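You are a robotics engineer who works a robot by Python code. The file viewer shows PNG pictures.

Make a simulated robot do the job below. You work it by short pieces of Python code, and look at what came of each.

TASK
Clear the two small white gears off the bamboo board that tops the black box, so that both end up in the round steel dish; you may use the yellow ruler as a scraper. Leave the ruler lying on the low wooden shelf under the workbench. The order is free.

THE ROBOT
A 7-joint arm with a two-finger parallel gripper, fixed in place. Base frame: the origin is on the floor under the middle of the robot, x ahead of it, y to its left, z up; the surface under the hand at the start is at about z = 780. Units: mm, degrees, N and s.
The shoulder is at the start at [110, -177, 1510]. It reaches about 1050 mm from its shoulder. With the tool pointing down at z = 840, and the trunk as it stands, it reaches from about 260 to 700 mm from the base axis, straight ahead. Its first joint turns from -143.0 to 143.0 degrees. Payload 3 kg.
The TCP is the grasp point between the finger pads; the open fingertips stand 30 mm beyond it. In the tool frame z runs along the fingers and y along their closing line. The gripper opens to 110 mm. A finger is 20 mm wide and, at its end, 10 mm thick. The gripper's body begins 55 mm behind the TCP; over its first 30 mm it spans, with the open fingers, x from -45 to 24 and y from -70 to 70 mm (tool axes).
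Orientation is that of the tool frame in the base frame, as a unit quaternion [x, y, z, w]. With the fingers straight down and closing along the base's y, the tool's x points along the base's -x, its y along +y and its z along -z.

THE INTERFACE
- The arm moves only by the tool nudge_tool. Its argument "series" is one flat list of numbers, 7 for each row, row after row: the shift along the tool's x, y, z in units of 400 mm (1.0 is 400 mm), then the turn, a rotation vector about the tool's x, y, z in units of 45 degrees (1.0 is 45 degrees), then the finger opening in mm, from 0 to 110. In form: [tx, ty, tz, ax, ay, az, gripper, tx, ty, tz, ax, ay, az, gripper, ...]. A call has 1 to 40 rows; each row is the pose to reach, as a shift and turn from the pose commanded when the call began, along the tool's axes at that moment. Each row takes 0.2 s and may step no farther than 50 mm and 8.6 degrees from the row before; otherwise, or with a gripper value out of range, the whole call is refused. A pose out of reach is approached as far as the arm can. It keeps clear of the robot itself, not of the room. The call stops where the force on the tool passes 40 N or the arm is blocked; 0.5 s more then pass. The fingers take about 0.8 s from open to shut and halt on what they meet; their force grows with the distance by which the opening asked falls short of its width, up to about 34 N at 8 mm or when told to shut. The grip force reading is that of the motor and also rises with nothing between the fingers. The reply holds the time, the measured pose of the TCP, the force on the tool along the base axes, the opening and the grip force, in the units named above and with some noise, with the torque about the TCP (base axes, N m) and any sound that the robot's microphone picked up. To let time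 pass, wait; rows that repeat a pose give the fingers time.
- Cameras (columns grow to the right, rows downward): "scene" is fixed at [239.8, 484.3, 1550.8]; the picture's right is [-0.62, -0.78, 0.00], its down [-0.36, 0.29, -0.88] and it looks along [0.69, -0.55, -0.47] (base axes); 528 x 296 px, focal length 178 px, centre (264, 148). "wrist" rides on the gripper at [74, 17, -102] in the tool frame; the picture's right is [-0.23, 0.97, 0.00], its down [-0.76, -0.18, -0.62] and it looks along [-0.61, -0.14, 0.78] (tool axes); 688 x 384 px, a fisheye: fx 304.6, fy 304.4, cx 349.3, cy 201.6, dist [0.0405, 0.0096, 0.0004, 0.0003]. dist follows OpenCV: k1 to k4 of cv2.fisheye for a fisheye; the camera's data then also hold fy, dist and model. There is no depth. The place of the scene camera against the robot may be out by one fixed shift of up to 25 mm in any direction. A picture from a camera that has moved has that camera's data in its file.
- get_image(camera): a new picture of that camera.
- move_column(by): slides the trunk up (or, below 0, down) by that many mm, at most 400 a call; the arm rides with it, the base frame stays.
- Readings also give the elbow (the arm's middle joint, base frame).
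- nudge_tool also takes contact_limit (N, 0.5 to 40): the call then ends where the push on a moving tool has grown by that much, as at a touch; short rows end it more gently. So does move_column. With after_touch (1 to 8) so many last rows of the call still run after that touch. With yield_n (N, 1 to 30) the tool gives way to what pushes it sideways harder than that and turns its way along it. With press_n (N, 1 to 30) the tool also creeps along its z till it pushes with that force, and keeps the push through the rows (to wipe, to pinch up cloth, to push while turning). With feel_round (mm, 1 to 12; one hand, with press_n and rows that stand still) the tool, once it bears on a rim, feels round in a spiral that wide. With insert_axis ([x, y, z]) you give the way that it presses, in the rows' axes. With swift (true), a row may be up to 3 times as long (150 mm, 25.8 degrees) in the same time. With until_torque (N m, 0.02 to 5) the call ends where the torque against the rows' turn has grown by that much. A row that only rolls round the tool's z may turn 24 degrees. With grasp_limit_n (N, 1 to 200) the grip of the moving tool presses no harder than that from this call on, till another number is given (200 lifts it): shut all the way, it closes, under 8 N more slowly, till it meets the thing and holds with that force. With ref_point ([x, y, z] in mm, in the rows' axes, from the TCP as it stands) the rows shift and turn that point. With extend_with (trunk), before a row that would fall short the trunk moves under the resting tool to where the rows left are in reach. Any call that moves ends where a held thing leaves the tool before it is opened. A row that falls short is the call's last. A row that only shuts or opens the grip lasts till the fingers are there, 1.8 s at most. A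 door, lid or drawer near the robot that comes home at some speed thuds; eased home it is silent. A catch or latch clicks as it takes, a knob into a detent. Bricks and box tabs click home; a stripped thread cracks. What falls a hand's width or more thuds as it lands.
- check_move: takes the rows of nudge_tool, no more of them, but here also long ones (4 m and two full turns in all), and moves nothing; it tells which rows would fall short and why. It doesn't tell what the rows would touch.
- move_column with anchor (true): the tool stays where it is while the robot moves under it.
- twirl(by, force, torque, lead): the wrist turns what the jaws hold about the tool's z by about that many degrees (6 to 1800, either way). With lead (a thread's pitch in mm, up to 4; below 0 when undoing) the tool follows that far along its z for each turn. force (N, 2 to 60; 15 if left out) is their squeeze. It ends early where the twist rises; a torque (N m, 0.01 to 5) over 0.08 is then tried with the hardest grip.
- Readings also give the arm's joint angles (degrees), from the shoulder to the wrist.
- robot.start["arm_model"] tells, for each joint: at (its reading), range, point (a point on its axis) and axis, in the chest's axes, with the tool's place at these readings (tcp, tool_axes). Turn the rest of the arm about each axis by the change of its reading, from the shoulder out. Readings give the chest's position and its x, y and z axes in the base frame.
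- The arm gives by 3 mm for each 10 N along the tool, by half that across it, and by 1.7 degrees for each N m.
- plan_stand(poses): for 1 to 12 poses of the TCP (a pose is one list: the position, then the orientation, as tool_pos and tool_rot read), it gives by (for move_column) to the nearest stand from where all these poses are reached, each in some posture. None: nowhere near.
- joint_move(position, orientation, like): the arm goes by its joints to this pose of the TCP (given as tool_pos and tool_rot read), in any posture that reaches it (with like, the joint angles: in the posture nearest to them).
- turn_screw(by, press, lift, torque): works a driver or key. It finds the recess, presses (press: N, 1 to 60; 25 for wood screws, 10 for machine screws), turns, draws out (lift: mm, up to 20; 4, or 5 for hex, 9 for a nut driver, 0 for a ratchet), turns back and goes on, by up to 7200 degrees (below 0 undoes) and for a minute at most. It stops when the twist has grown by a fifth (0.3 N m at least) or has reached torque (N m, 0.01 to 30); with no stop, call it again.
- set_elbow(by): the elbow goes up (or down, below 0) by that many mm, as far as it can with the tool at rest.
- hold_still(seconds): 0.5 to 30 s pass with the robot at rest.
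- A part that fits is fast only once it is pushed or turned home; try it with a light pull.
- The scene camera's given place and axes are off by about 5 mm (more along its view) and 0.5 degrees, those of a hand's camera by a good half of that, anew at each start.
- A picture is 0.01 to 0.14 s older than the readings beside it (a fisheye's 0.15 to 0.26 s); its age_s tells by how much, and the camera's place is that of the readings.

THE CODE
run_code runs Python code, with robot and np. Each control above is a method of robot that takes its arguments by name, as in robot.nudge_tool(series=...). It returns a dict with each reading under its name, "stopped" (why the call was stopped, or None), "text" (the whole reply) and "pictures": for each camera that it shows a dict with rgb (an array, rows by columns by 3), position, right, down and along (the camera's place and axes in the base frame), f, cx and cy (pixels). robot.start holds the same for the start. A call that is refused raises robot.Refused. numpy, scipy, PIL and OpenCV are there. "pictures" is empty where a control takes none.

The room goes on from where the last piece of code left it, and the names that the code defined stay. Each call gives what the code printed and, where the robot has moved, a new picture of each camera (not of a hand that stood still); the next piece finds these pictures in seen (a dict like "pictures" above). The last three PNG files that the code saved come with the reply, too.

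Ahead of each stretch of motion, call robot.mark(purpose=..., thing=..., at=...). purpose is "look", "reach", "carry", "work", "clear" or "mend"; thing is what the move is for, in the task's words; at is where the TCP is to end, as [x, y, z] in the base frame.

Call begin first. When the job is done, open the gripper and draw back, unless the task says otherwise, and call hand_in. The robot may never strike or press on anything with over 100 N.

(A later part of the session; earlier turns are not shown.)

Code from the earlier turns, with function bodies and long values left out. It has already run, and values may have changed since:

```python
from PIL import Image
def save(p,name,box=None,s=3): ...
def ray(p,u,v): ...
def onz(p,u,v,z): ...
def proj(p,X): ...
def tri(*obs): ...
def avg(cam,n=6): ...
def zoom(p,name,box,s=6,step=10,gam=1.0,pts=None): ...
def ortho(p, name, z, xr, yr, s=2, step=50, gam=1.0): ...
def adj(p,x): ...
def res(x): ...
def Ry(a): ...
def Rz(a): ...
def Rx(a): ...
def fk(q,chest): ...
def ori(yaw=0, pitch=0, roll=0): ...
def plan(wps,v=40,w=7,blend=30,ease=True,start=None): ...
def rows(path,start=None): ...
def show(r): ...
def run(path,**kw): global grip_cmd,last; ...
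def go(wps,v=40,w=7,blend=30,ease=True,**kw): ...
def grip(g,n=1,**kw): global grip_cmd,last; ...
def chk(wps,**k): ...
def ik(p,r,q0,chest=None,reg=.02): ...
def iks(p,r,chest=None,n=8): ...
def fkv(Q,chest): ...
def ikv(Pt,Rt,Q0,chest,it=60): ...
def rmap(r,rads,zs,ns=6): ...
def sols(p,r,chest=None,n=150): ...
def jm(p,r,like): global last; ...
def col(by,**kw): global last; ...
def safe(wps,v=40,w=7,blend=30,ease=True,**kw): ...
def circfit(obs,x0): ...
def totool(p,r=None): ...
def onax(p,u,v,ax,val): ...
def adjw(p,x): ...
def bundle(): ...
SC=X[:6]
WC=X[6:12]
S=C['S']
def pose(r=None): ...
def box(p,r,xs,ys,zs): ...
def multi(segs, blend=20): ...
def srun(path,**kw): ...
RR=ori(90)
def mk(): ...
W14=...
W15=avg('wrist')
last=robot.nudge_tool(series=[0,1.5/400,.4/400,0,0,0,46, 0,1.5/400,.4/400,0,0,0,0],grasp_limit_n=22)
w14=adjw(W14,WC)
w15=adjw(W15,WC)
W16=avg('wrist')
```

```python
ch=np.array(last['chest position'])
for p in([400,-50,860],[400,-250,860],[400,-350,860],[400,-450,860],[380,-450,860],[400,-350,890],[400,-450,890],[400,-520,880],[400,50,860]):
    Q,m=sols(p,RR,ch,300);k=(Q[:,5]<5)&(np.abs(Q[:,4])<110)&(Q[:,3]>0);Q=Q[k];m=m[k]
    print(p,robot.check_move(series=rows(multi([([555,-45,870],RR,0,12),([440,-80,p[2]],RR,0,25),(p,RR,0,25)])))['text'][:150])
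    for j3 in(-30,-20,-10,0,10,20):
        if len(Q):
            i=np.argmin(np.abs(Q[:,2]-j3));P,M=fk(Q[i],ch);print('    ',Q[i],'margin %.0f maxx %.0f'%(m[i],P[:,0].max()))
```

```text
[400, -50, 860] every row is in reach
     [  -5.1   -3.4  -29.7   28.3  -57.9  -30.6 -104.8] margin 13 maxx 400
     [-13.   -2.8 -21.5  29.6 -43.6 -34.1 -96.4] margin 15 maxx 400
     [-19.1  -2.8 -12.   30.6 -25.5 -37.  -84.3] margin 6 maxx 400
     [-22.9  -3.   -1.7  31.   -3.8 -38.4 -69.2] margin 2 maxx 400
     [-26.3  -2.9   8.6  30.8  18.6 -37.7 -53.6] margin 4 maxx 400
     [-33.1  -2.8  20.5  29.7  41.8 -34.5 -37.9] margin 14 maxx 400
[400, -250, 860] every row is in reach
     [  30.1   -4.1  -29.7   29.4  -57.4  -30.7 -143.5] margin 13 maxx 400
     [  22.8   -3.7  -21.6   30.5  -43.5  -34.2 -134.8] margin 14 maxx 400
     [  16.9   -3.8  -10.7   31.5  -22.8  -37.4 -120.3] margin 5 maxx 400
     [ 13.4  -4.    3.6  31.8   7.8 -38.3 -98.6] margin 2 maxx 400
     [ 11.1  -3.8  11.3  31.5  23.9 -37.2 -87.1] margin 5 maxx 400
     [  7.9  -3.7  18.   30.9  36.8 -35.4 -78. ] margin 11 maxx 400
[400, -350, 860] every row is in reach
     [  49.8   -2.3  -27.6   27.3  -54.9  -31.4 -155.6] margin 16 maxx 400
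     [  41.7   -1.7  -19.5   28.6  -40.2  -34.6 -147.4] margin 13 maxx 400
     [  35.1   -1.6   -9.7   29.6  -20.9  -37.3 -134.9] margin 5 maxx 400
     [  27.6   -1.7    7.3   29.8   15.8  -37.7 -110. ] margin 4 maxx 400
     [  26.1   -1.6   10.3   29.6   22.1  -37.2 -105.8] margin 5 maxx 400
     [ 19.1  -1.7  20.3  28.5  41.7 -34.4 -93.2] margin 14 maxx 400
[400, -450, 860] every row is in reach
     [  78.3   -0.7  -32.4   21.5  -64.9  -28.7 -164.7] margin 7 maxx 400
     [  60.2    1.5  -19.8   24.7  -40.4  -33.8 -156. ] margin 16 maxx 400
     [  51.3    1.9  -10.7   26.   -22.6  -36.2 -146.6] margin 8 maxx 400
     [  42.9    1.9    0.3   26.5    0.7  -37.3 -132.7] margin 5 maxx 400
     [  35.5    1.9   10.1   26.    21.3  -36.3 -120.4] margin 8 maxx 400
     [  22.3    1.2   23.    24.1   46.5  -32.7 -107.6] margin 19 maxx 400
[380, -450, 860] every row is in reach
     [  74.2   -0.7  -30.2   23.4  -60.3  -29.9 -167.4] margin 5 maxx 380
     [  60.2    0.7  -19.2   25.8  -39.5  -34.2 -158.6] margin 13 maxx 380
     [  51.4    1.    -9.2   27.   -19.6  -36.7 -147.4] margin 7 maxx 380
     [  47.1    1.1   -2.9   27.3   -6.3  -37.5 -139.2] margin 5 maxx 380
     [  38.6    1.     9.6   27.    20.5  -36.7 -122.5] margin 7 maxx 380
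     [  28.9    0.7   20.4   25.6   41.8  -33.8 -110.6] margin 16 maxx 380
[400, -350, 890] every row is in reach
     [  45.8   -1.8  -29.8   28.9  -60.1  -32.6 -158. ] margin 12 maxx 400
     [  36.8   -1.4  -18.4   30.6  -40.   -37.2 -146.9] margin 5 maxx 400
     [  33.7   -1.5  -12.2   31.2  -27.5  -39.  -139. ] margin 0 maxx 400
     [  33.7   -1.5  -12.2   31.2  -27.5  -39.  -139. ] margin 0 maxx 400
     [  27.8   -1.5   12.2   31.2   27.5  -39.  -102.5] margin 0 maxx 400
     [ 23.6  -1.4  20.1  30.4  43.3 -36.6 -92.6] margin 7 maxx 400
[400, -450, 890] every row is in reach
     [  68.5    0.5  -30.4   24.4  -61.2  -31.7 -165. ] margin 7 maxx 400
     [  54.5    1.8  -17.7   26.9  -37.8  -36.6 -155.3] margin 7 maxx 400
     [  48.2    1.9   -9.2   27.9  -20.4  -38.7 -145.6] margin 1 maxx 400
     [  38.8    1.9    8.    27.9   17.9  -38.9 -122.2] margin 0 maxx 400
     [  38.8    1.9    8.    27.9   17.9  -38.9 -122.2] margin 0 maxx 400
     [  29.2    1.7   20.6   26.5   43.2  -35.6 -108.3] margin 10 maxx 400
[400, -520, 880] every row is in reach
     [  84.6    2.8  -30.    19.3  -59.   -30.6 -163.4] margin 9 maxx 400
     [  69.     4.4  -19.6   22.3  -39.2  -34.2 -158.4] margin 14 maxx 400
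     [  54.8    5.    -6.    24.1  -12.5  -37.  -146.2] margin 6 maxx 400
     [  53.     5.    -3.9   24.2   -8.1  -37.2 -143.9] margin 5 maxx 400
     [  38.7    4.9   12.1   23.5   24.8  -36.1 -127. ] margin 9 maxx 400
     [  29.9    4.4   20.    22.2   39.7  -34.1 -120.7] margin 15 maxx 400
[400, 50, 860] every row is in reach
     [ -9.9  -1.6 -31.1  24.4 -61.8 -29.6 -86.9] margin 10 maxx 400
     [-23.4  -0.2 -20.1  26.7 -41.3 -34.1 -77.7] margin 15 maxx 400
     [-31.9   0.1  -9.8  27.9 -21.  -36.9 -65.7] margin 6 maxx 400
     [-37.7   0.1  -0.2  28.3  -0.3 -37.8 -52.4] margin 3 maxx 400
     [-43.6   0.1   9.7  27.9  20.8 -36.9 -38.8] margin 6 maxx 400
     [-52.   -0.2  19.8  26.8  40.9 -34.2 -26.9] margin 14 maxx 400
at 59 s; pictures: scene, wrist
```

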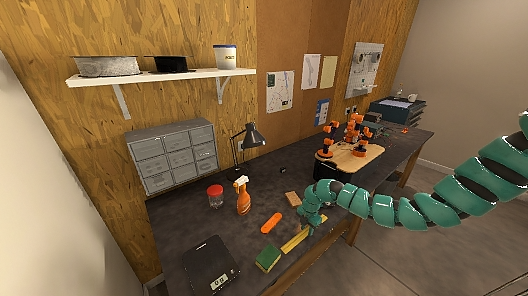

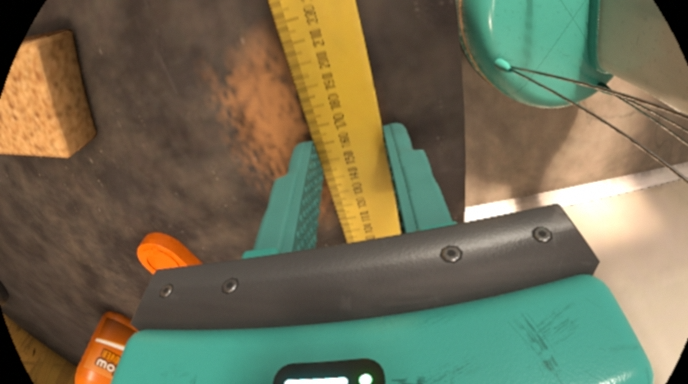

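```python
grip_cmd=0
robot.mark(purpose='carry',thing='yellow ruler',at=[400,-220,860])
if srun(multi([([556,-44,868],RR,0,10),([465,-90,872],RR,0,20),([400,-220,860],RR,0,22)])):
    W17=avg('wrist');S17=adj(avg('scene'),SC);zoom(W17,'a.png',(0,0,688,384),2,40,.8);zoom(S17,'b.png',(260,95,440,275),5)
    print(fk(last['joint angles'],last['chest position'])[0])
```

```text
{'stopped': None, 'time_s': 63.2, 'tool_pos': [400.2, -218.7, 860.8], 'tool_rot': [0.708, -0.706, 0.0, 0.0], 'contact_force': [0.2, 0.1, -0.6], 'moment': [-0.02, 0.0, 0.02], 'opening': 32.7, 'gripper_force': 19.9, 'joint angles': [8.6, -4.4, -5.9, 32.3, -12.8, -38.3, -107.1], 'elbow': [193.8, -154.3, 1069.1], 'chest position': [2.4, -2.2, 1495.8]}
  > joints allow a turn about the tool's z of: [310.0, -120.0]
  > stops so far: 1, the hardest at 51 N
[[ 109.  -177.3 1580.9]
 [ 109.  -177.3 1495.9]
 [ 104.  -176.6 1431. ]
 [  94.2 -175.1 1366.7]
 [  79.5 -172.9 1303.3]
 [  65.9 -164.1 1240.2]
 [  53.5 -148.7 1178.2]
 [  76.5 -140.8 1117.8]
 [ 127.8 -142.8 1077.8]
 [ 191.5 -154.  1070.5]
 [ 247.9 -171.1 1098.2]
 [ 299.9 -186.8 1123.7]
 [ 360.4 -205.2 1108.9]
 [ 399.2 -217.  1058.1]
 [ 399.4 -217.1  998.1]
 [ 400.  -217.5  863.1]]
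at 63 s; pictures: scene, wrist, a.png, b.png
```

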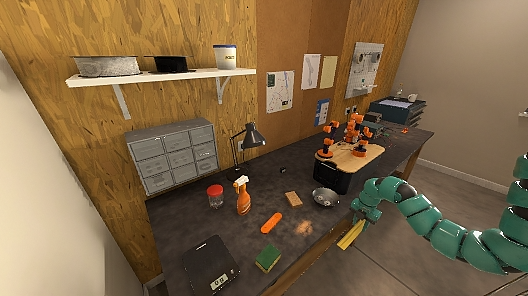

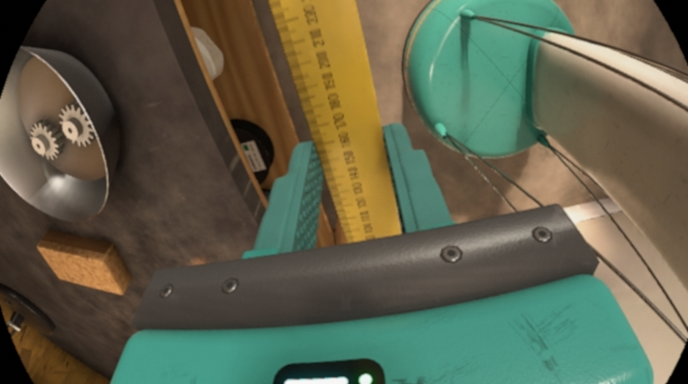

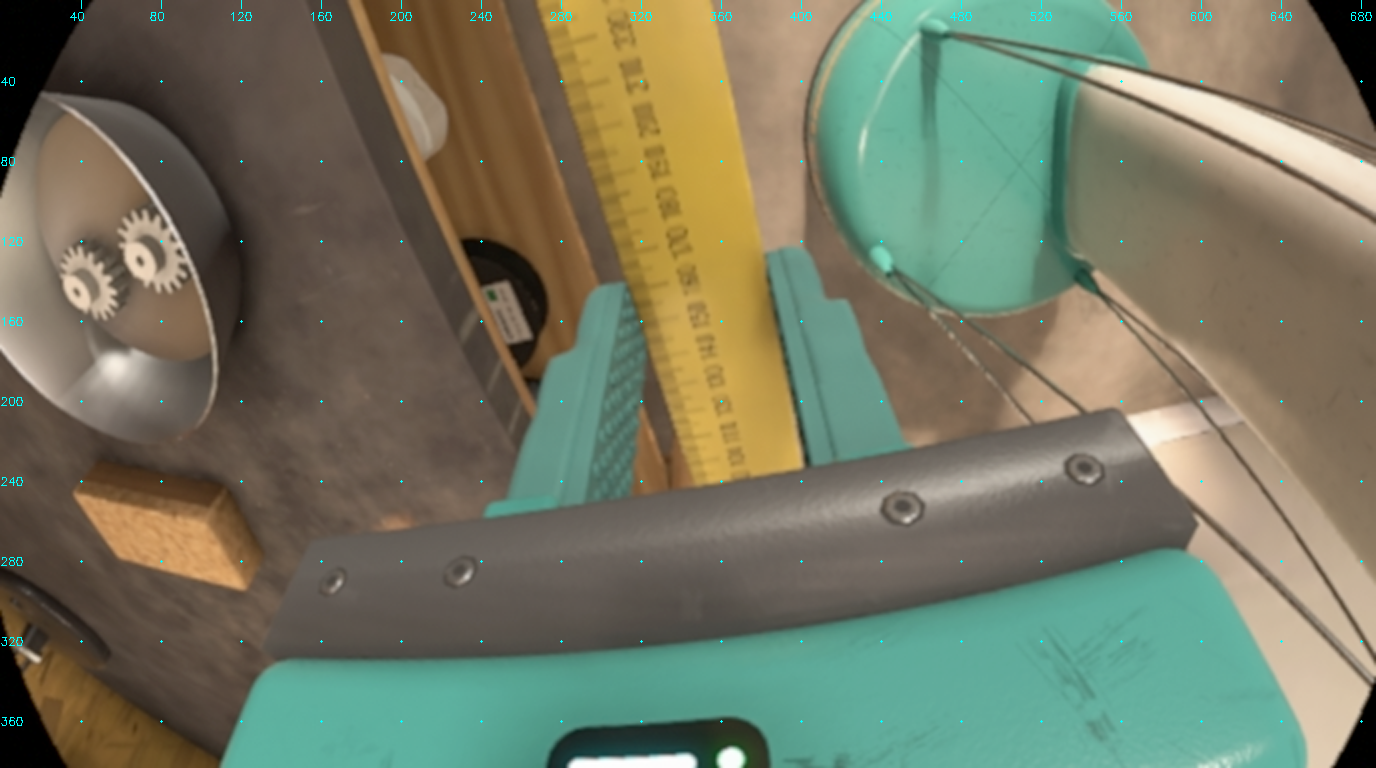

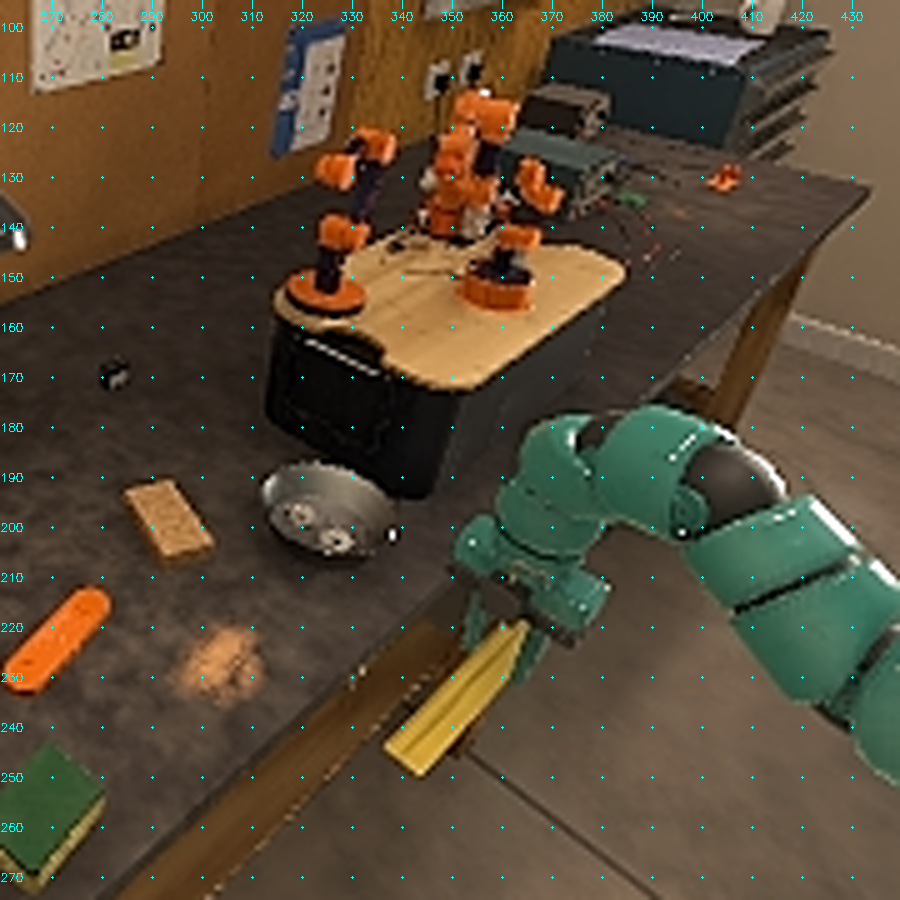

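```python
w17=adjw(W17,WC);print(w17['position'])
for z in(150,200,250,300): print(z,'edge',onz(w17,253,2,z),onz(w17,298,140,z),'| S',onz(S,283,293,z)[0].round(),onz(S,345,229.5,z)[0].round(),'white',onz(w17,223,62,z),'spool',onz(w17,273,152,z))
print('top edge',onz(w17,152,0,780),onz(w17,255,223,780),'lower',onax(w17,174,0,0,502),onax(w17,262,205,0,502))
print('apron',[onax(w17,180,0,0,x) for x in(520,535,545)],[onax(w17,266,202,0,x) for x in(520,535,545)])
print('base front',[onz(w17,402,70,z) for z in(50,100,150,200)],'wire foot',onz(w17,466,14,240))
zoom(W17,'a.png',(140,0,360,260),4,20,.7)
```

```text
[ 385.7 -290.9  965.9]
150 edge [ 615.6 -330.4  150. ] [621.2  82.2 150. ] | S 613.0 618.0 white [ 750.2 -205.9  150. ] spool [710.4 102.  150. ]
200 edge [ 601.6 -327.9  200. ] [606.7  59.3 200. ] | S 600.0 604.0 white [ 727.9 -211.2  200. ] spool [690.5  78.  200. ]
250 edge [ 587.5 -325.5  250. ] [592.3  36.4 250. ] | S 586.0 591.0 white [ 705.5 -216.4  250. ] spool [670.6  53.9 250. ]
300 edge [ 573.4 -323.1  300. ] [577.9  13.6 300. ] | S 572.0 577.0 white [ 683.2 -221.6  300. ] spool [650.7  29.8 300. ]
top edge [ 499.  -326.1  780. ] [ 500.8 -140.9  780. ] lower [ 502.  -324.7  747.3] [ 502.  -137.6  751.6]
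apron [array([ 520. , -329.1,  703.5]), array([ 535. , -333.4,  674.1]), array([ 545. , -336.2,  654.6])] [array([ 520. , -108.6,  706.8]), array([535. , -88.2, 677.9]), array([545. , -74.6, 658.6])]
base front [array([273.5, -31.3,  50. ]), array([279.7, -45.5, 100. ]), array([285.8, -59.7, 150. ]), array([291.9, -73.8, 200. ])] wire foot [ 126.1 -197.   240. ]
at 63 s; pictures: a.png
```

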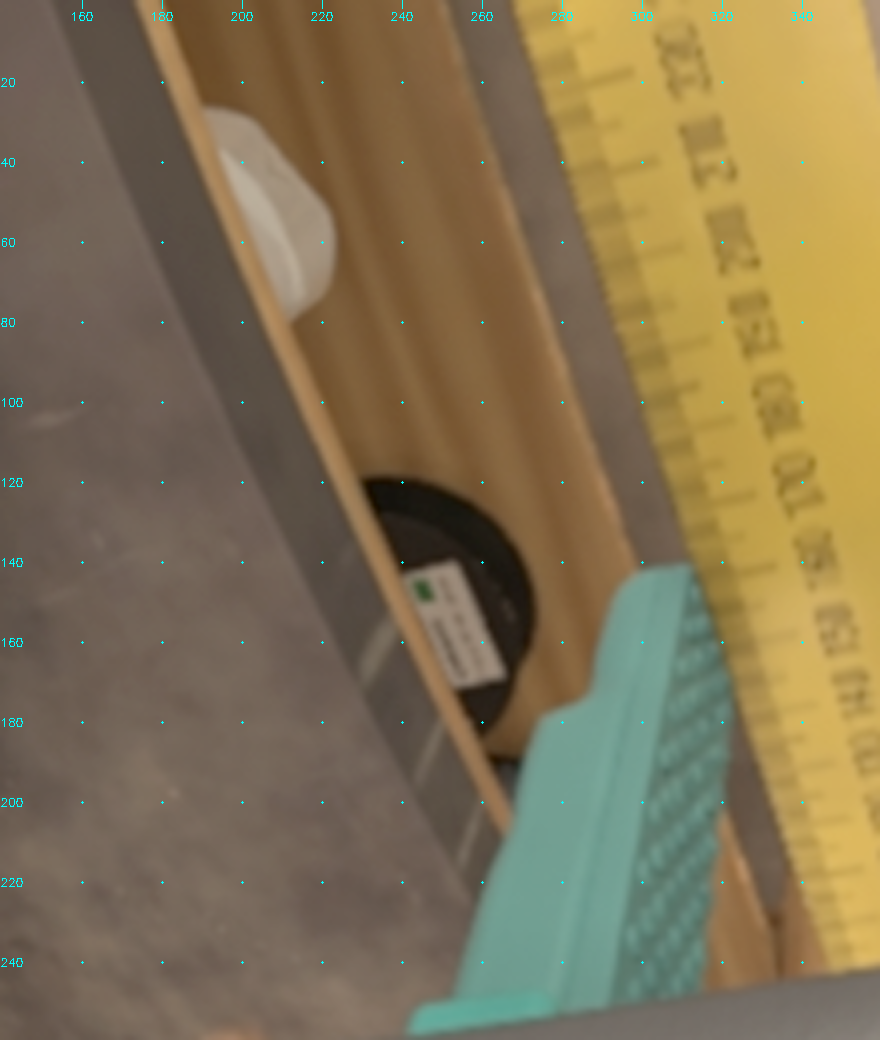

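```python
robot.mark(purpose='carry',thing='yellow ruler',at=[400,-220,510])
col(-350)
W18=avg('wrist');S18=adj(avg('scene'),SC);zoom(W18,'a.png',(0,0,688,384),2,40,.8)
```

```text
{'stopped': None, 'time_s': 67.9, 'tool_pos': [400.6, -218.2, 511.9], 'tool_rot': [0.708, -0.706, 0.0, 0.0], 'contact_force': [0.0, -0.6, 0.1], 'moment': [-0.02, -0.02, -0.01], 'opening': 32.7, 'gripper_force': 19.8, 'joint angles': [8.7, -4.4, -5.8, 32.3, -12.7, -38.3, -107.1], 'elbow': [194.0, -152.7, 721.8], 'chest position': [0.0, -2.7, 1147.4]}
  > stops so far: 1, the hardest at 51 N
at 68 s; pictures: scene, wrist, a.png
```

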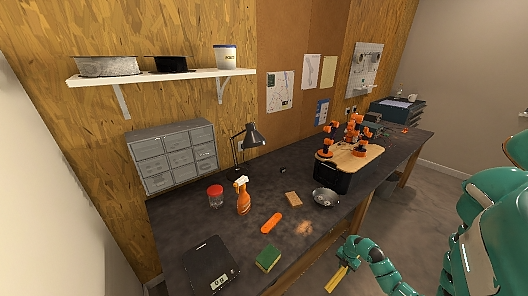

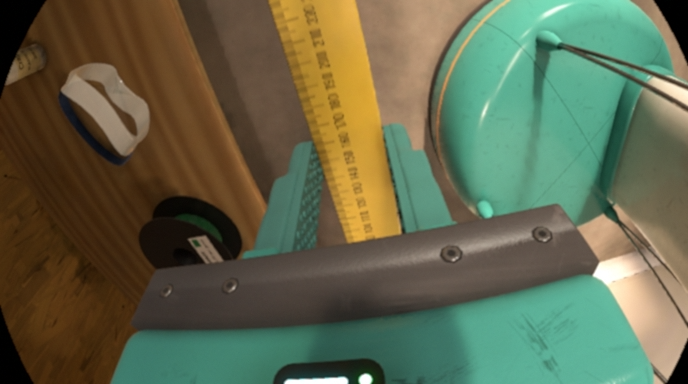

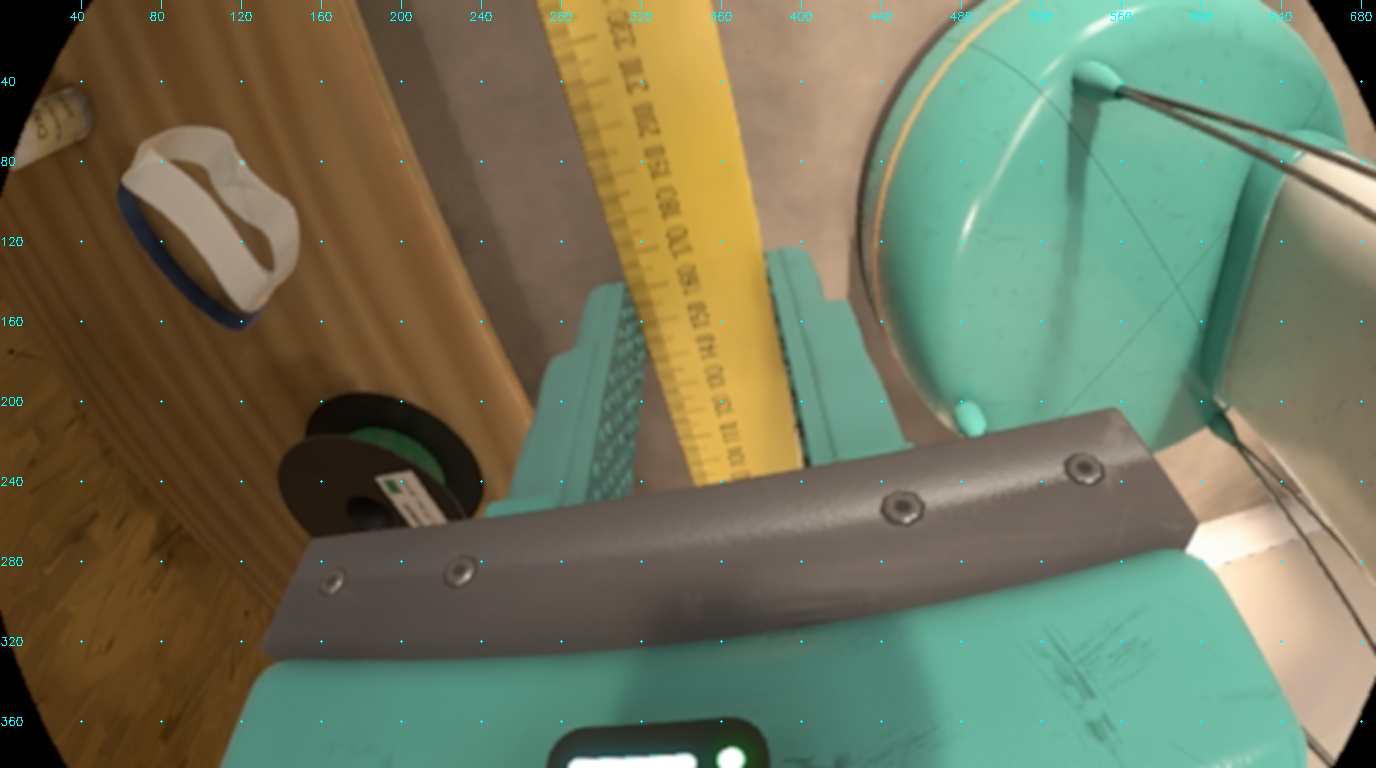

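```python
w18=adjw(W18,WC);print(w18['position'])
for z in(140,160,180,200,220): print(z,'edge17',onz(w17,249,2,z),onz(w17,298,140,z),'edge18',onz(w18,177,2,z),onz(w18,264,205,z))
print('label',tri((w17,245,147),(w18,196,242)),'goggles',tri((w17,223,60),(w18,149,112)),'wire',tri((w17,466,14),(w18,548,39)))
print('base',[ (onz(w17,402,70,z)[0].round(),onz(w18,429,110,z)[0].round()) for z in(0,50,100,150)])
a=ortho(w17,None,180,(550,950),(-500,250),1.5,50,.7);b=ortho(w18,None,180,(550,950),(-500,250),1.5,50,.7)
Image.fromarray(np.vstack([a,b])).save('a.png')
zoom(W18,'b.png',(130,0,290,260),4,20,.7)
```

```text
[ 385.  -292.1  617.1]
140 edge17 [ 628.5 -334.4  140. ] [624.   86.7 140. ] edge18 [ 634.3 -361.4  140. ] [638.9  49.  140. ]
160 edge17 [ 622.6 -333.3  160. ] [618.3  77.6 160. ] edge18 [ 623.9 -358.5  160. ] [628.3  34.7 160. ]
180 edge17 [ 616.7 -332.3  180. ] [612.5  68.5 180. ] edge18 [ 613.4 -355.5  180. ] [617.7  20.4 180. ]
200 edge17 [ 610.9 -331.2  200. ] [606.7  59.3 200. ] edge18 [ 603.  -352.6  200. ] [607.    6.1 200. ]
220 edge17 [ 605.  -330.2  220. ] [601.   50.2 220. ] edge18 [ 592.5 -349.7  220. ] [596.4  -8.2 220. ]
label (array([735.5,  12.2, 263.3]), [0.8, 0.8]) goggles (array([ 725.6, -218.4,  201.3]), [2.2, 2.2]) wire (array([ 115.2, -194.6,  210.8]), [1.4, 1.4])
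base [(np.float64(267.0), np.float64(263.0)), (np.float64(274.0), np.float64(273.0)), (np.float64(280.0), np.float64(283.0)), (np.float64(286.0), np.float64(293.0))]
at 68 s; pictures: a.png, b.png
```

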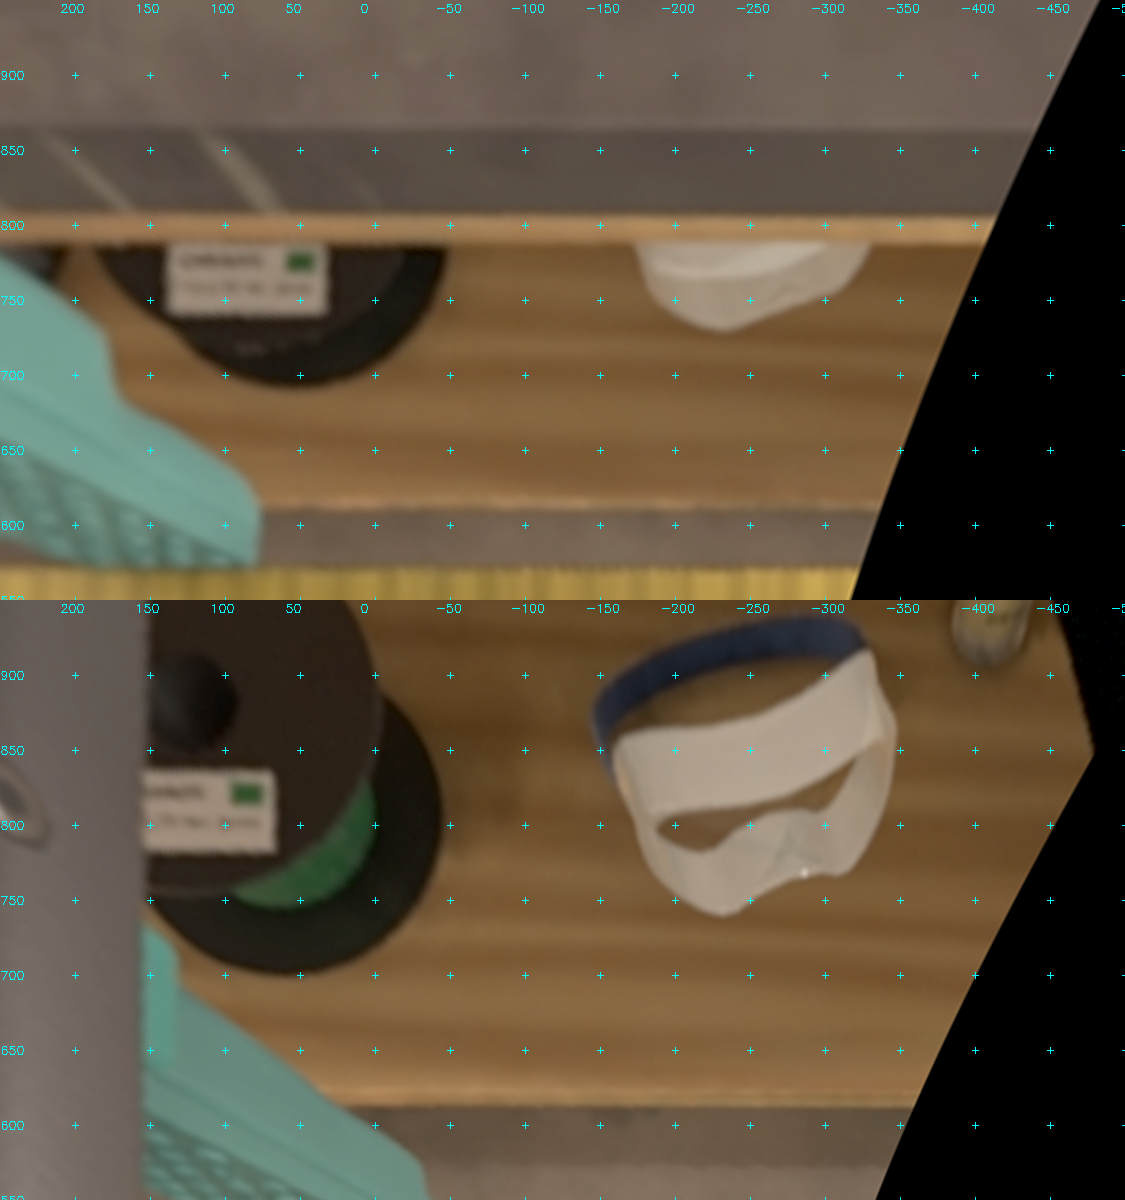

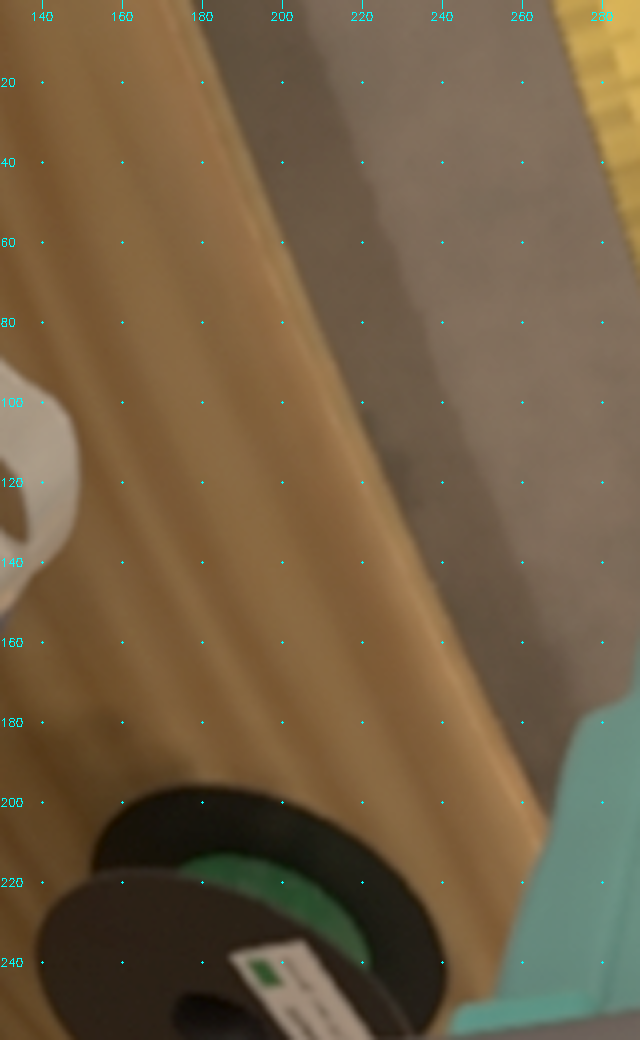

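```python
def clear(P):
    # distance of the arm's centre line from the bench top and the apron
    D=np.concatenate([np.linspace(P[i],P[i+1],5) for i in range(len(P)-1)])
    d1=np.hypot(np.maximum(500-D[:,0],0),np.maximum(np.maximum(747-D[:,2],D[:,2]-780),0))
    d2=np.hypot(np.maximum(530-D[:,0],0),np.maximum(np.maximum(660-D[:,2],D[:,2]-780),0))
    return min(d1.min(),d2.min())
ch3=np.array(last['chest position'])-[0,0,230]
for x in(400,480,560,620,660):
    Q,m=sols([x,-220,280],RR,ch3,200);k=(Q[:,5]<5)&(np.abs(Q[:,4])<110)&(Q[:,2]<10)
    c=[clear(fk(q,ch3)[0]) for q in Q[k]];print(x,k.sum(),round(min(c)),round(max(c)))
robot.mark(purpose='carry',thing='yellow ruler',at=[400,-220,282])
col(-230)
W19=avg('wrist');w19=adjw(W19,WC)
a=ortho(w18,None,199,(550,900),(-500,150),1.5,50,.7);b=ortho(w19,None,199,(550,900),(-500,150),1.5,50,.7)
Image.fromarray(np.vstack([a,b])).save('a.png')
print(robot.check_move(series=rows(multi([([600,-220,282],RR,0,20),([660,-220,275],RR,0,14),([660,-220,250],RR,0,12),([660,-220,226],RR,0,8)])))['text'])
```

```text
400 16 198 217
480 16 145 161
560 26 14 127
620 24 0 104
660 45 0 96
{'stopped': None, 'time_s': 71.2, 'tool_pos': [400.2, -217.8, 282.2], 'tool_rot': [0.708, -0.706, 0.0, 0.0], 'contact_force': [0.4, 0.1, 0.3], 'moment': [-0.01, 0.02, 0.02], 'opening': 32.7, 'gripper_force': 19.5, 'joint angles': [8.7, -4.4, -5.8, 32.3, -12.8, -38.4, -107.1], 'elbow': [191.5, -153.4, 488.1], 'chest position': [1.2, -1.6, 916.0]}
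  > stops so far: 1, the hardest at 51 N
every row is in reach
at 71 s; pictures: scene, wrist, a.png
```

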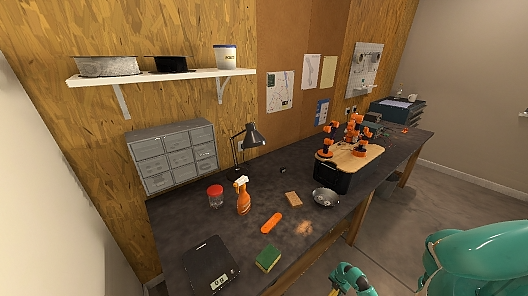

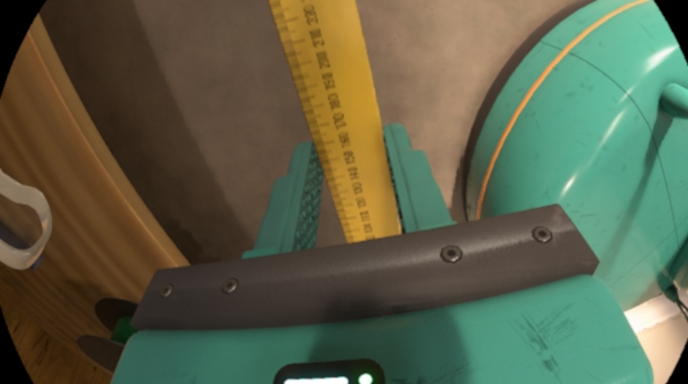

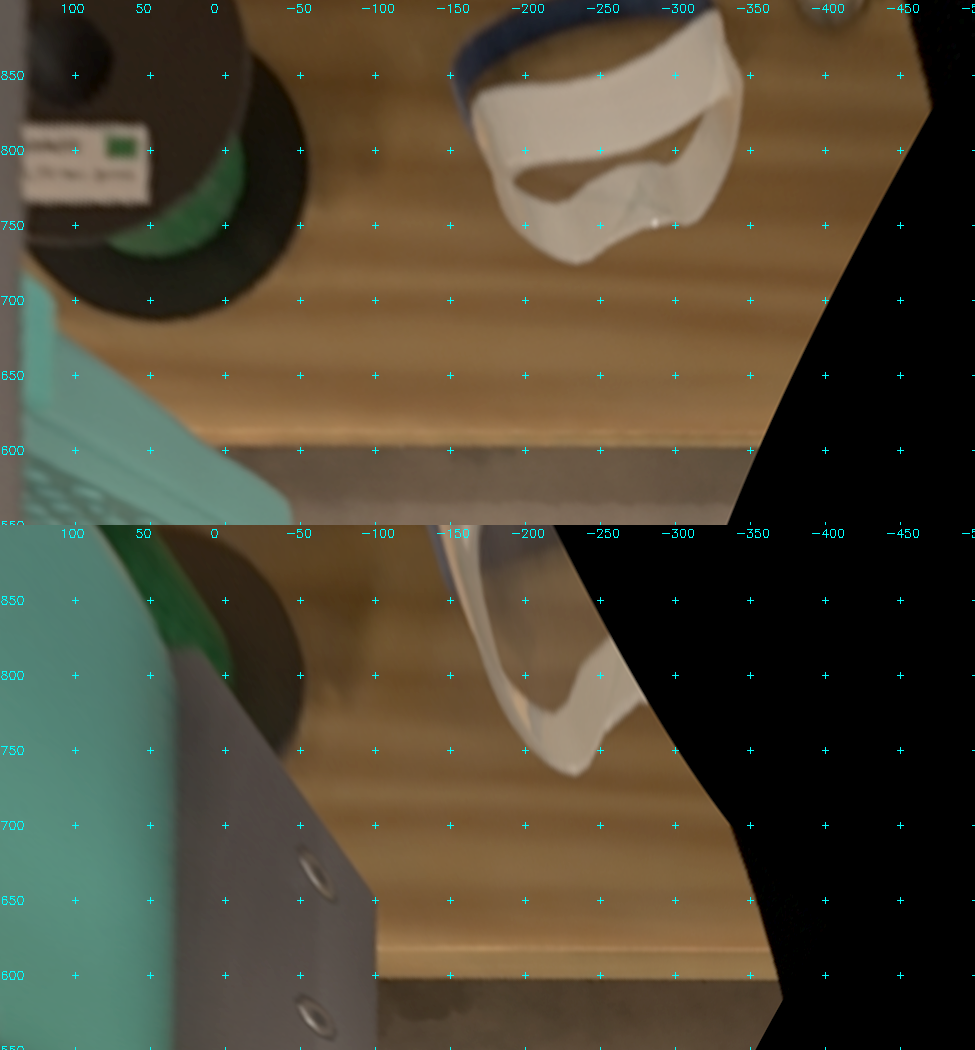

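```python
for dz in(0,-40,-80,-120,-160):
    c3=np.array(last['chest position'])+[0,0,dz]
    for p in([500,-220,280],[580,-220,275],[660,-220,265],[660,-220,232]):
        Q,m=sols(p,RR,c3,400);k=(Q[:,5]<5)&(np.abs(Q[:,4])<110)&(Q[:,2]<1)&(np.abs(Q[:,0])<100);Q=Q[k]
        if not len(Q): print(dz,p,'none');continue
        out=[]
        for j4 in(30,15,10,5,0,-10):
            i=np.argmin(np.abs(Q[:,3]-j4));out.append('J3 %.0f J4 %.0f:%.0f'%(Q[i,2],Q[i,3],clear(fk(Q[i],c3)[0])))
        print(dz,p,' | '.join(out))
```

```text
0 [500, -220, 280] J3 -1 J4 27:150 | J3 -36 J4 21:129 | J3 -36 J4 21:129 | J3 -36 J4 21:129 | J3 -36 J4 21:129 | J3 -36 J4 21:129
0 [580, -220, 275] J3 1 J4 21:123 | J3 -29 J4 15:102 | J3 -35 J4 11:96 | J3 -35 J4 11:96 | J3 -36 J4 -9:56 | J3 -36 J4 -9:51
0 [660, -220, 265] J3 0 J4 12:106 | J3 0 J4 12:106 | J3 -12 J4 10:99 | J3 -20 J4 5:82 | J3 -21 J4 3:75 | J3 -4 J4 -10:0
0 [660, -220, 232] J3 -0 J4 7:112 | J3 -0 J4 7:112 | J3 -0 J4 7:112 | J3 -10 J4 5:102 | J3 -13 J4 -0:70 | J3 0 J4 -6:22
-40 [500, -220, 280] J3 -12 J4 29:151 | J3 -36 J4 24:135 | J3 -36 J4 24:135 | J3 -36 J4 24:135 | J3 -36 J4 24:135 | J3 -36 J4 24:135
-40 [580, -220, 275] J3 -0 J4 23:131 | J3 -36 J4 15:103 | J3 -36 J4 15:103 | J3 -36 J4 15:103 | J3 -36 J4 -15:19 | J3 -36 J4 -15:19
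-40 [660, -220, 265] J3 0 J4 15:118 | J3 -5 J4 15:117 | J3 -22 J4 10:108 | J3 -27 J4 5:94 | J3 -28 J4 4:89 | J3 -20 J4 -10:2
-40 [660, -220, 232] J3 -1 J4 12:142 | J3 -1 J4 12:142 | J3 -14 J4 10:134 | J3 -21 J4 5:116 | J3 -23 J4 -0:89 | J3 -14 J4 -9:19
-80 [500, -220, 280] J3 -21 J4 29:149 | J3 -36 J4 27:140 | J3 -36 J4 27:140 | J3 -36 J4 27:140 | J3 -36 J4 27:140 | J3 -36 J4 27:140
-80 [580, -220, 275] J3 -14 J4 24:133 | J3 -36 J4 18:110 | J3 -36 J4 18:110 | J3 -36 J4 18:110 | J3 -36 J4 18:110 | J3 -36 J4 18:110
-80 [660, -220, 265] J3 -2 J4 18:127 | J3 -19 J4 15:120 | J3 -29 J4 10:113 | J3 -32 J4 7:107 | J3 -32 J4 7:107 | J3 -27 J4 -10:8
-80 [660, -220, 232] J3 -9 J4 15:151 | J3 -9 J4 15:151 | J3 -23 J4 10:143 | J3 -28 J4 5:129 | J3 -29 J4 -2:96 | J3 -22 J4 -10:24
-120 [500, -220, 280] J3 -30 J4 30:146 | J3 -36 J4 29:143 | J3 -36 J4 29:143 | J3 -36 J4 29:143 | J3 -36 J4 29:143 | J3 -36 J4 29:143
-120 [580, -220, 275] J3 -22 J4 25:132 | J3 -36 J4 21:116 | J3 -36 J4 21:116 | J3 -36 J4 21:116 | J3 -36 J4 21:116 | J3 -36 J4 21:116
-120 [660, -220, 265] J3 -11 J4 19:133 | J3 -26 J4 15:123 | J3 -33 J4 11:117 | J3 -33 J4 11:117 | J3 -35 J4 -6:46 | J3 -30 J4 -12:5
-120 [660, -220, 232] J3 -8 J4 18:160 | J3 -21 J4 15:154 | J3 -30 J4 10:147 | J3 -31 J4 8:145 | J3 -34 J4 0:121 | J3 -28 J4 -10:37
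-160 [500, -220, 280] J3 -36 J4 30:144 | J3 -36 J4 30:144 | J3 -36 J4 30:144 | J3 -36 J4 30:144 | J3 -36 J4 30:144 | J3 -36 J4 30:144
-160 [580, -220, 275] J3 -29 J4 25:131 | J3 -36 J4 23:123 | J3 -36 J4 23:123 | J3 -36 J4 23:123 | J3 -36 J4 23:123 | J3 -36 J4 23:123
-160 [660, -220, 265] J3 -19 J4 20:136 | J3 -31 J4 15:126 | J3 -34 J4 13:124 | J3 -34 J4 13:124 | J3 -36 J4 -11:20 | J3 -36 J4 -11:20
-160 [660, -220, 232] J3 -11 J4 20:167 | J3 -28 J4 15:156 | J3 -34 J4 11:151 | J3 -34 J4 11:151 | J3 -36 J4 -6:78 | J3 -32 J4 -11:36
at 71 s; pictures: none, as the robot has not moved
```

```python
robot.mark(purpose='carry',thing='yellow ruler',at=[565,-220,276])
if srun(multi([([565,-220,276],RR,0,22)])):
    print(clear(fk(last['joint angles'],last['chest position'])[0]))
    col(-70,anchor=True)
    print(clear(fk(last['joint angles'],last['chest position'])[0]))
    W20=avg('wrist');w20=adjw(W20,WC)
    a=ortho(w19,None,203,(550,850),(-450,100),2,50,.7);b=ortho(w20,None,203,(550,850),(-450,100),2,50,.7)
    Image.fromarray(np.vstack([a,b])).save('a.png')
```

```text
{'stopped': None, 'time_s': 74.4, 'tool_pos': [565.5, -222.0, 273.3], 'tool_rot': [-0.706, 0.709, 0.0, -0.002], 'contact_force': [0.6, -0.7, 0.6], 'moment': [-0.01, 0.01, 0.0], 'opening': 32.7, 'gripper_force': 19.6, 'joint angles': [12.4, 5.7, -6.6, 21.9, -13.2, -34.9, -101.7], 'elbow': [352.8, -174.3, 516.0], 'chest position': [0.1, -0.6, 916.3]}
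  > joints allow a turn about the tool's z of: [280.0, -90.0]
  > stops so far: 1, the hardest at 51 N
126.46064701727197
{'stopped': None, 'time_s': 76.5, 'tool_pos': [565.5, -222.1, 273.0], 'tool_rot': [-0.706, 0.709, 0.0, -0.002], 'contact_force': [-0.4, 0.2, -0.5], 'moment': [-0.01, 0.01, -0.01], 'opening': 32.7, 'gripper_force': 19.7, 'joint angles': [12.9, 5.6, -10.7, 25.5, -23.5, -39.4, -107.7], 'elbow': [361.2, -155.0, 477.6], 'chest position': [1.4, -1.8, 845.5]}
  > stops so far: 1, the hardest at 51 N
138.36663027287372
at 76 s; pictures: scene, wrist, a.png
```

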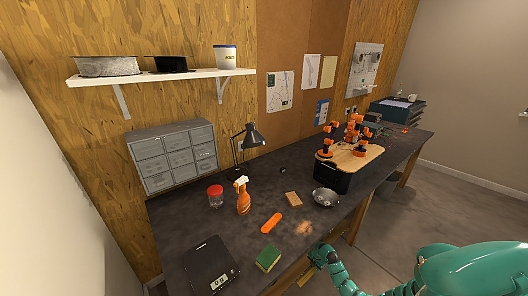

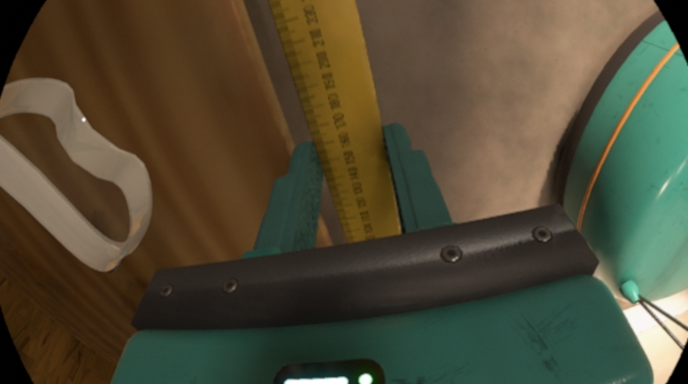

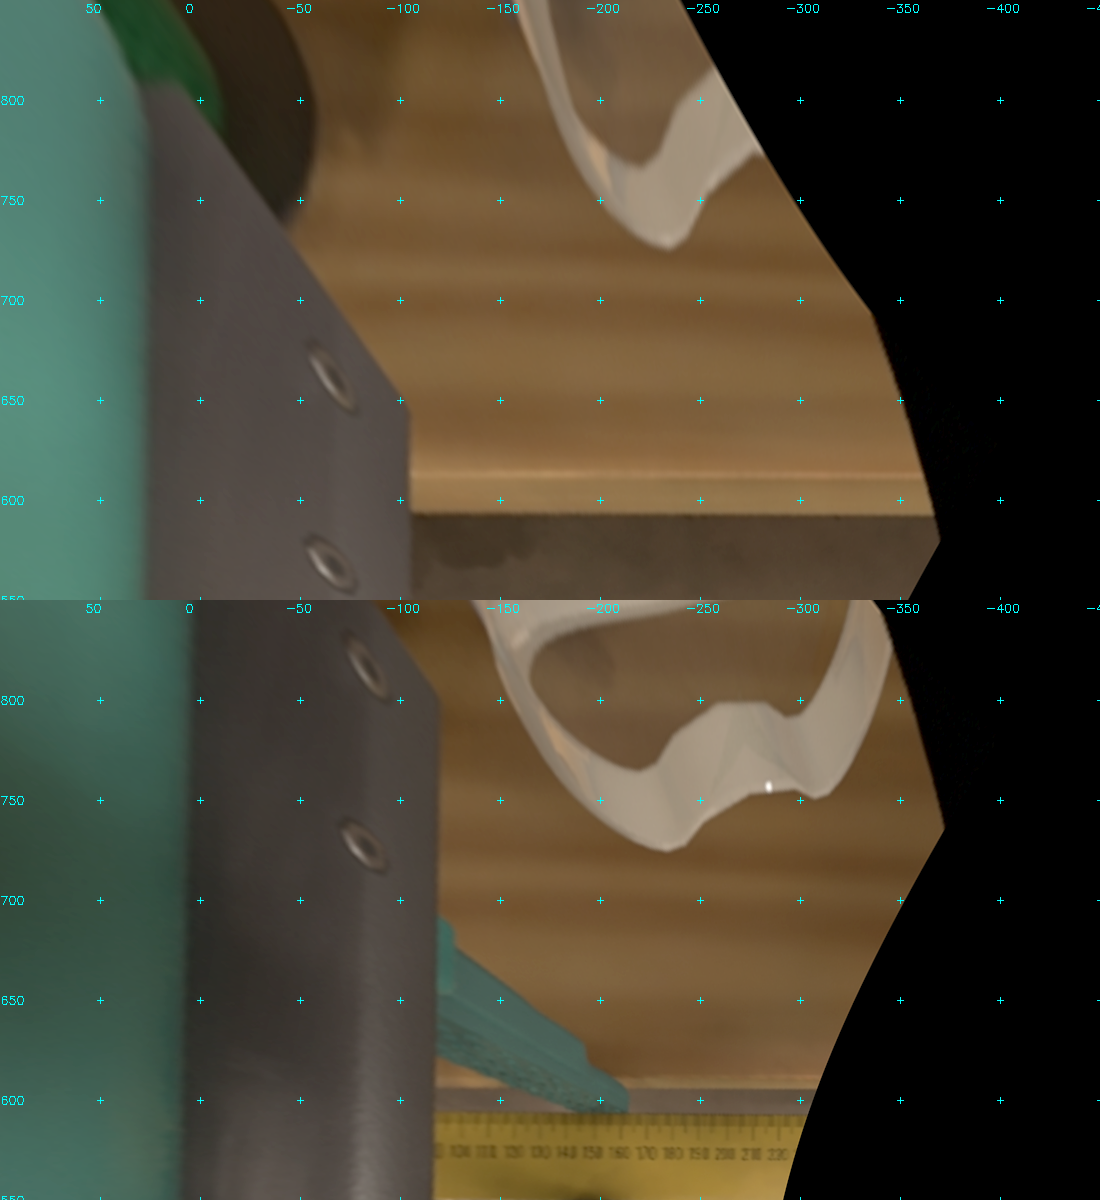

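```python
robot.mark(purpose='carry',thing='yellow ruler',at=[660,-222,233])
if srun(multi([([640,-222,273],RR,0,13),([660,-222,256],RR,0,10)])):
    print(clear(fk(last['joint angles'],last['chest position'])[0]))
    if last['stopped'] is None:
        safe([([660,-222,224],RR,0)],v=4,contact_limit=2.5)
        print(clear(fk(last['joint angles'],last['chest position'])[0]))
    W21=avg('wrist');zoom(W21,'a.png',(0,0,688,384),2,40,.7)
```

```text
{'stopped': None, 'time_s': 79.2, 'tool_pos': [659.1, -223.6, 258.7], 'tool_rot': [0.708, -0.706, 0.001, 0.0], 'contact_force': [0.1, 0.2, 0.5], 'moment': [-0.02, -0.01, 0.01], 'opening': 32.7, 'gripper_force': 20.3, 'joint angles': [25.7, 11.7, -16.1, 15.3, -26.2, -33.1, -100.7], 'elbow': [443.4, -185.4, 513.7], 'chest position': [1.8, -1.9, 845.3]}
  > joints allow a turn about the tool's z of: [270.0, -70.0]
  > stops so far: 1, the hardest at 51 N
124.10167294980704
{'stopped': "stopped in row 8: the force on the tool changed by as much as was asked; the commanded pose now lies on the row's line, as far along as the tool got", 'time_s': 81.3, 'tool_pos': [661.9, -222.0, 239.2], 'tool_rot': [0.708, -0.706, 0.001, -0.001], 'contact_force': [0.0, 0.2, -0.5], 'moment': [0.02, -0.01, -0.02], 'opening': 32.7, 'gripper_force': 19.8, 'joint angles': [26.4, 12.2, -15.7, 13.5, -24.8, -31.4, -98.8], 'elbow': [446.4, -191.5, 507.5], 'chest position': [1.7, -1.9, 845.3]}
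  > joints allow a turn about the tool's z of: [270.0, -90.0]
  > stops so far: 1, the hardest at 51 N
  > stopped in row 8: the force on the tool changed by as much as was asked; the commanded pose now lies on the row's line, as far along as the tool got
139.9022274239744
at 81 s; pictures: scene, wrist, a.png
```

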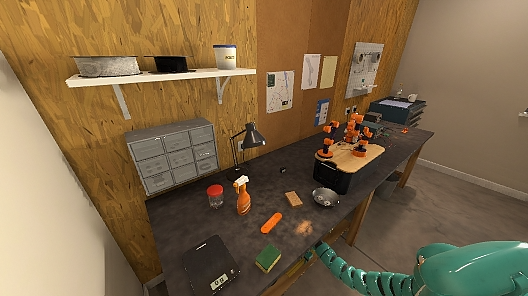

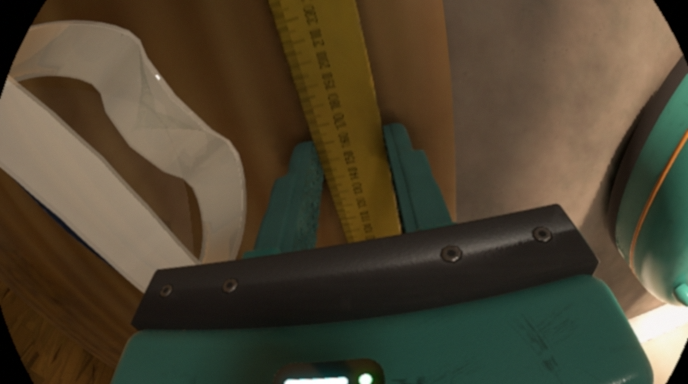

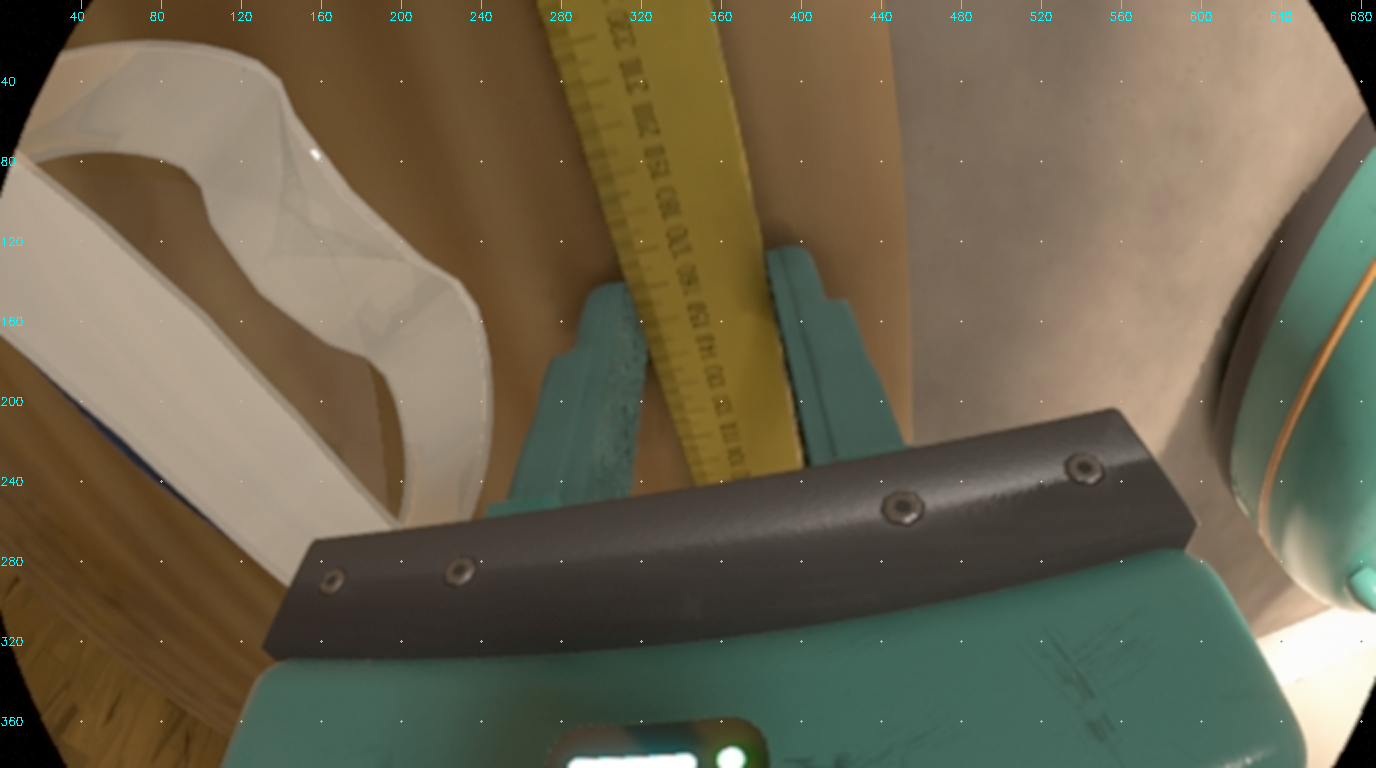

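```python
w21=adjw(W21,WC)
for z in(196,200,204,208,212):
    a=ortho(w20,None,z,(700,800),(-310,-200),2,1000,.7).astype(float).mean(2);b=ortho(w21,None,z,(700,800),(-310,-200),2,1000,.7).astype(float).mean(2)
    print(z,'goggle tip',onz(w20,146,167,z),onz(w21,234,146,z),'edge',onz(w21,452,100,z)[0].round(1),onz(w20,281,110,z)[0].round(1))
a=ortho(w20,None,208,(580,820),(-350,-100),2.5,50,.6);b=ortho(w21,None,208,(580,820),(-350,-100),2.5,50,.6)
Image.fromarray(np.hstack([a,b])).save('a.png');zoom(W21,'b.png',(250,70,500,250),5,10,.6)
```

```text
196 goggle tip [ 731.5 -226.9  196. ] [ 726.2 -233.9  196. ] edge 605.5 608.4
200 goggle tip [ 727.6 -228.4  200. ] [ 724.  -235.5  200. ] edge 606.6 607.2
204 goggle tip [ 723.6 -229.9  204. ] [ 721.9 -237.2  204. ] edge 607.7 606.0
208 goggle tip [ 719.7 -231.4  208. ] [ 719.7 -238.8  208. ] edge 608.8 604.7
212 goggle tip [ 715.7 -233.   212. ] [ 717.5 -240.5  212. ] edge 610.0 603.5
at 81 s; pictures: a.png, b.png
```

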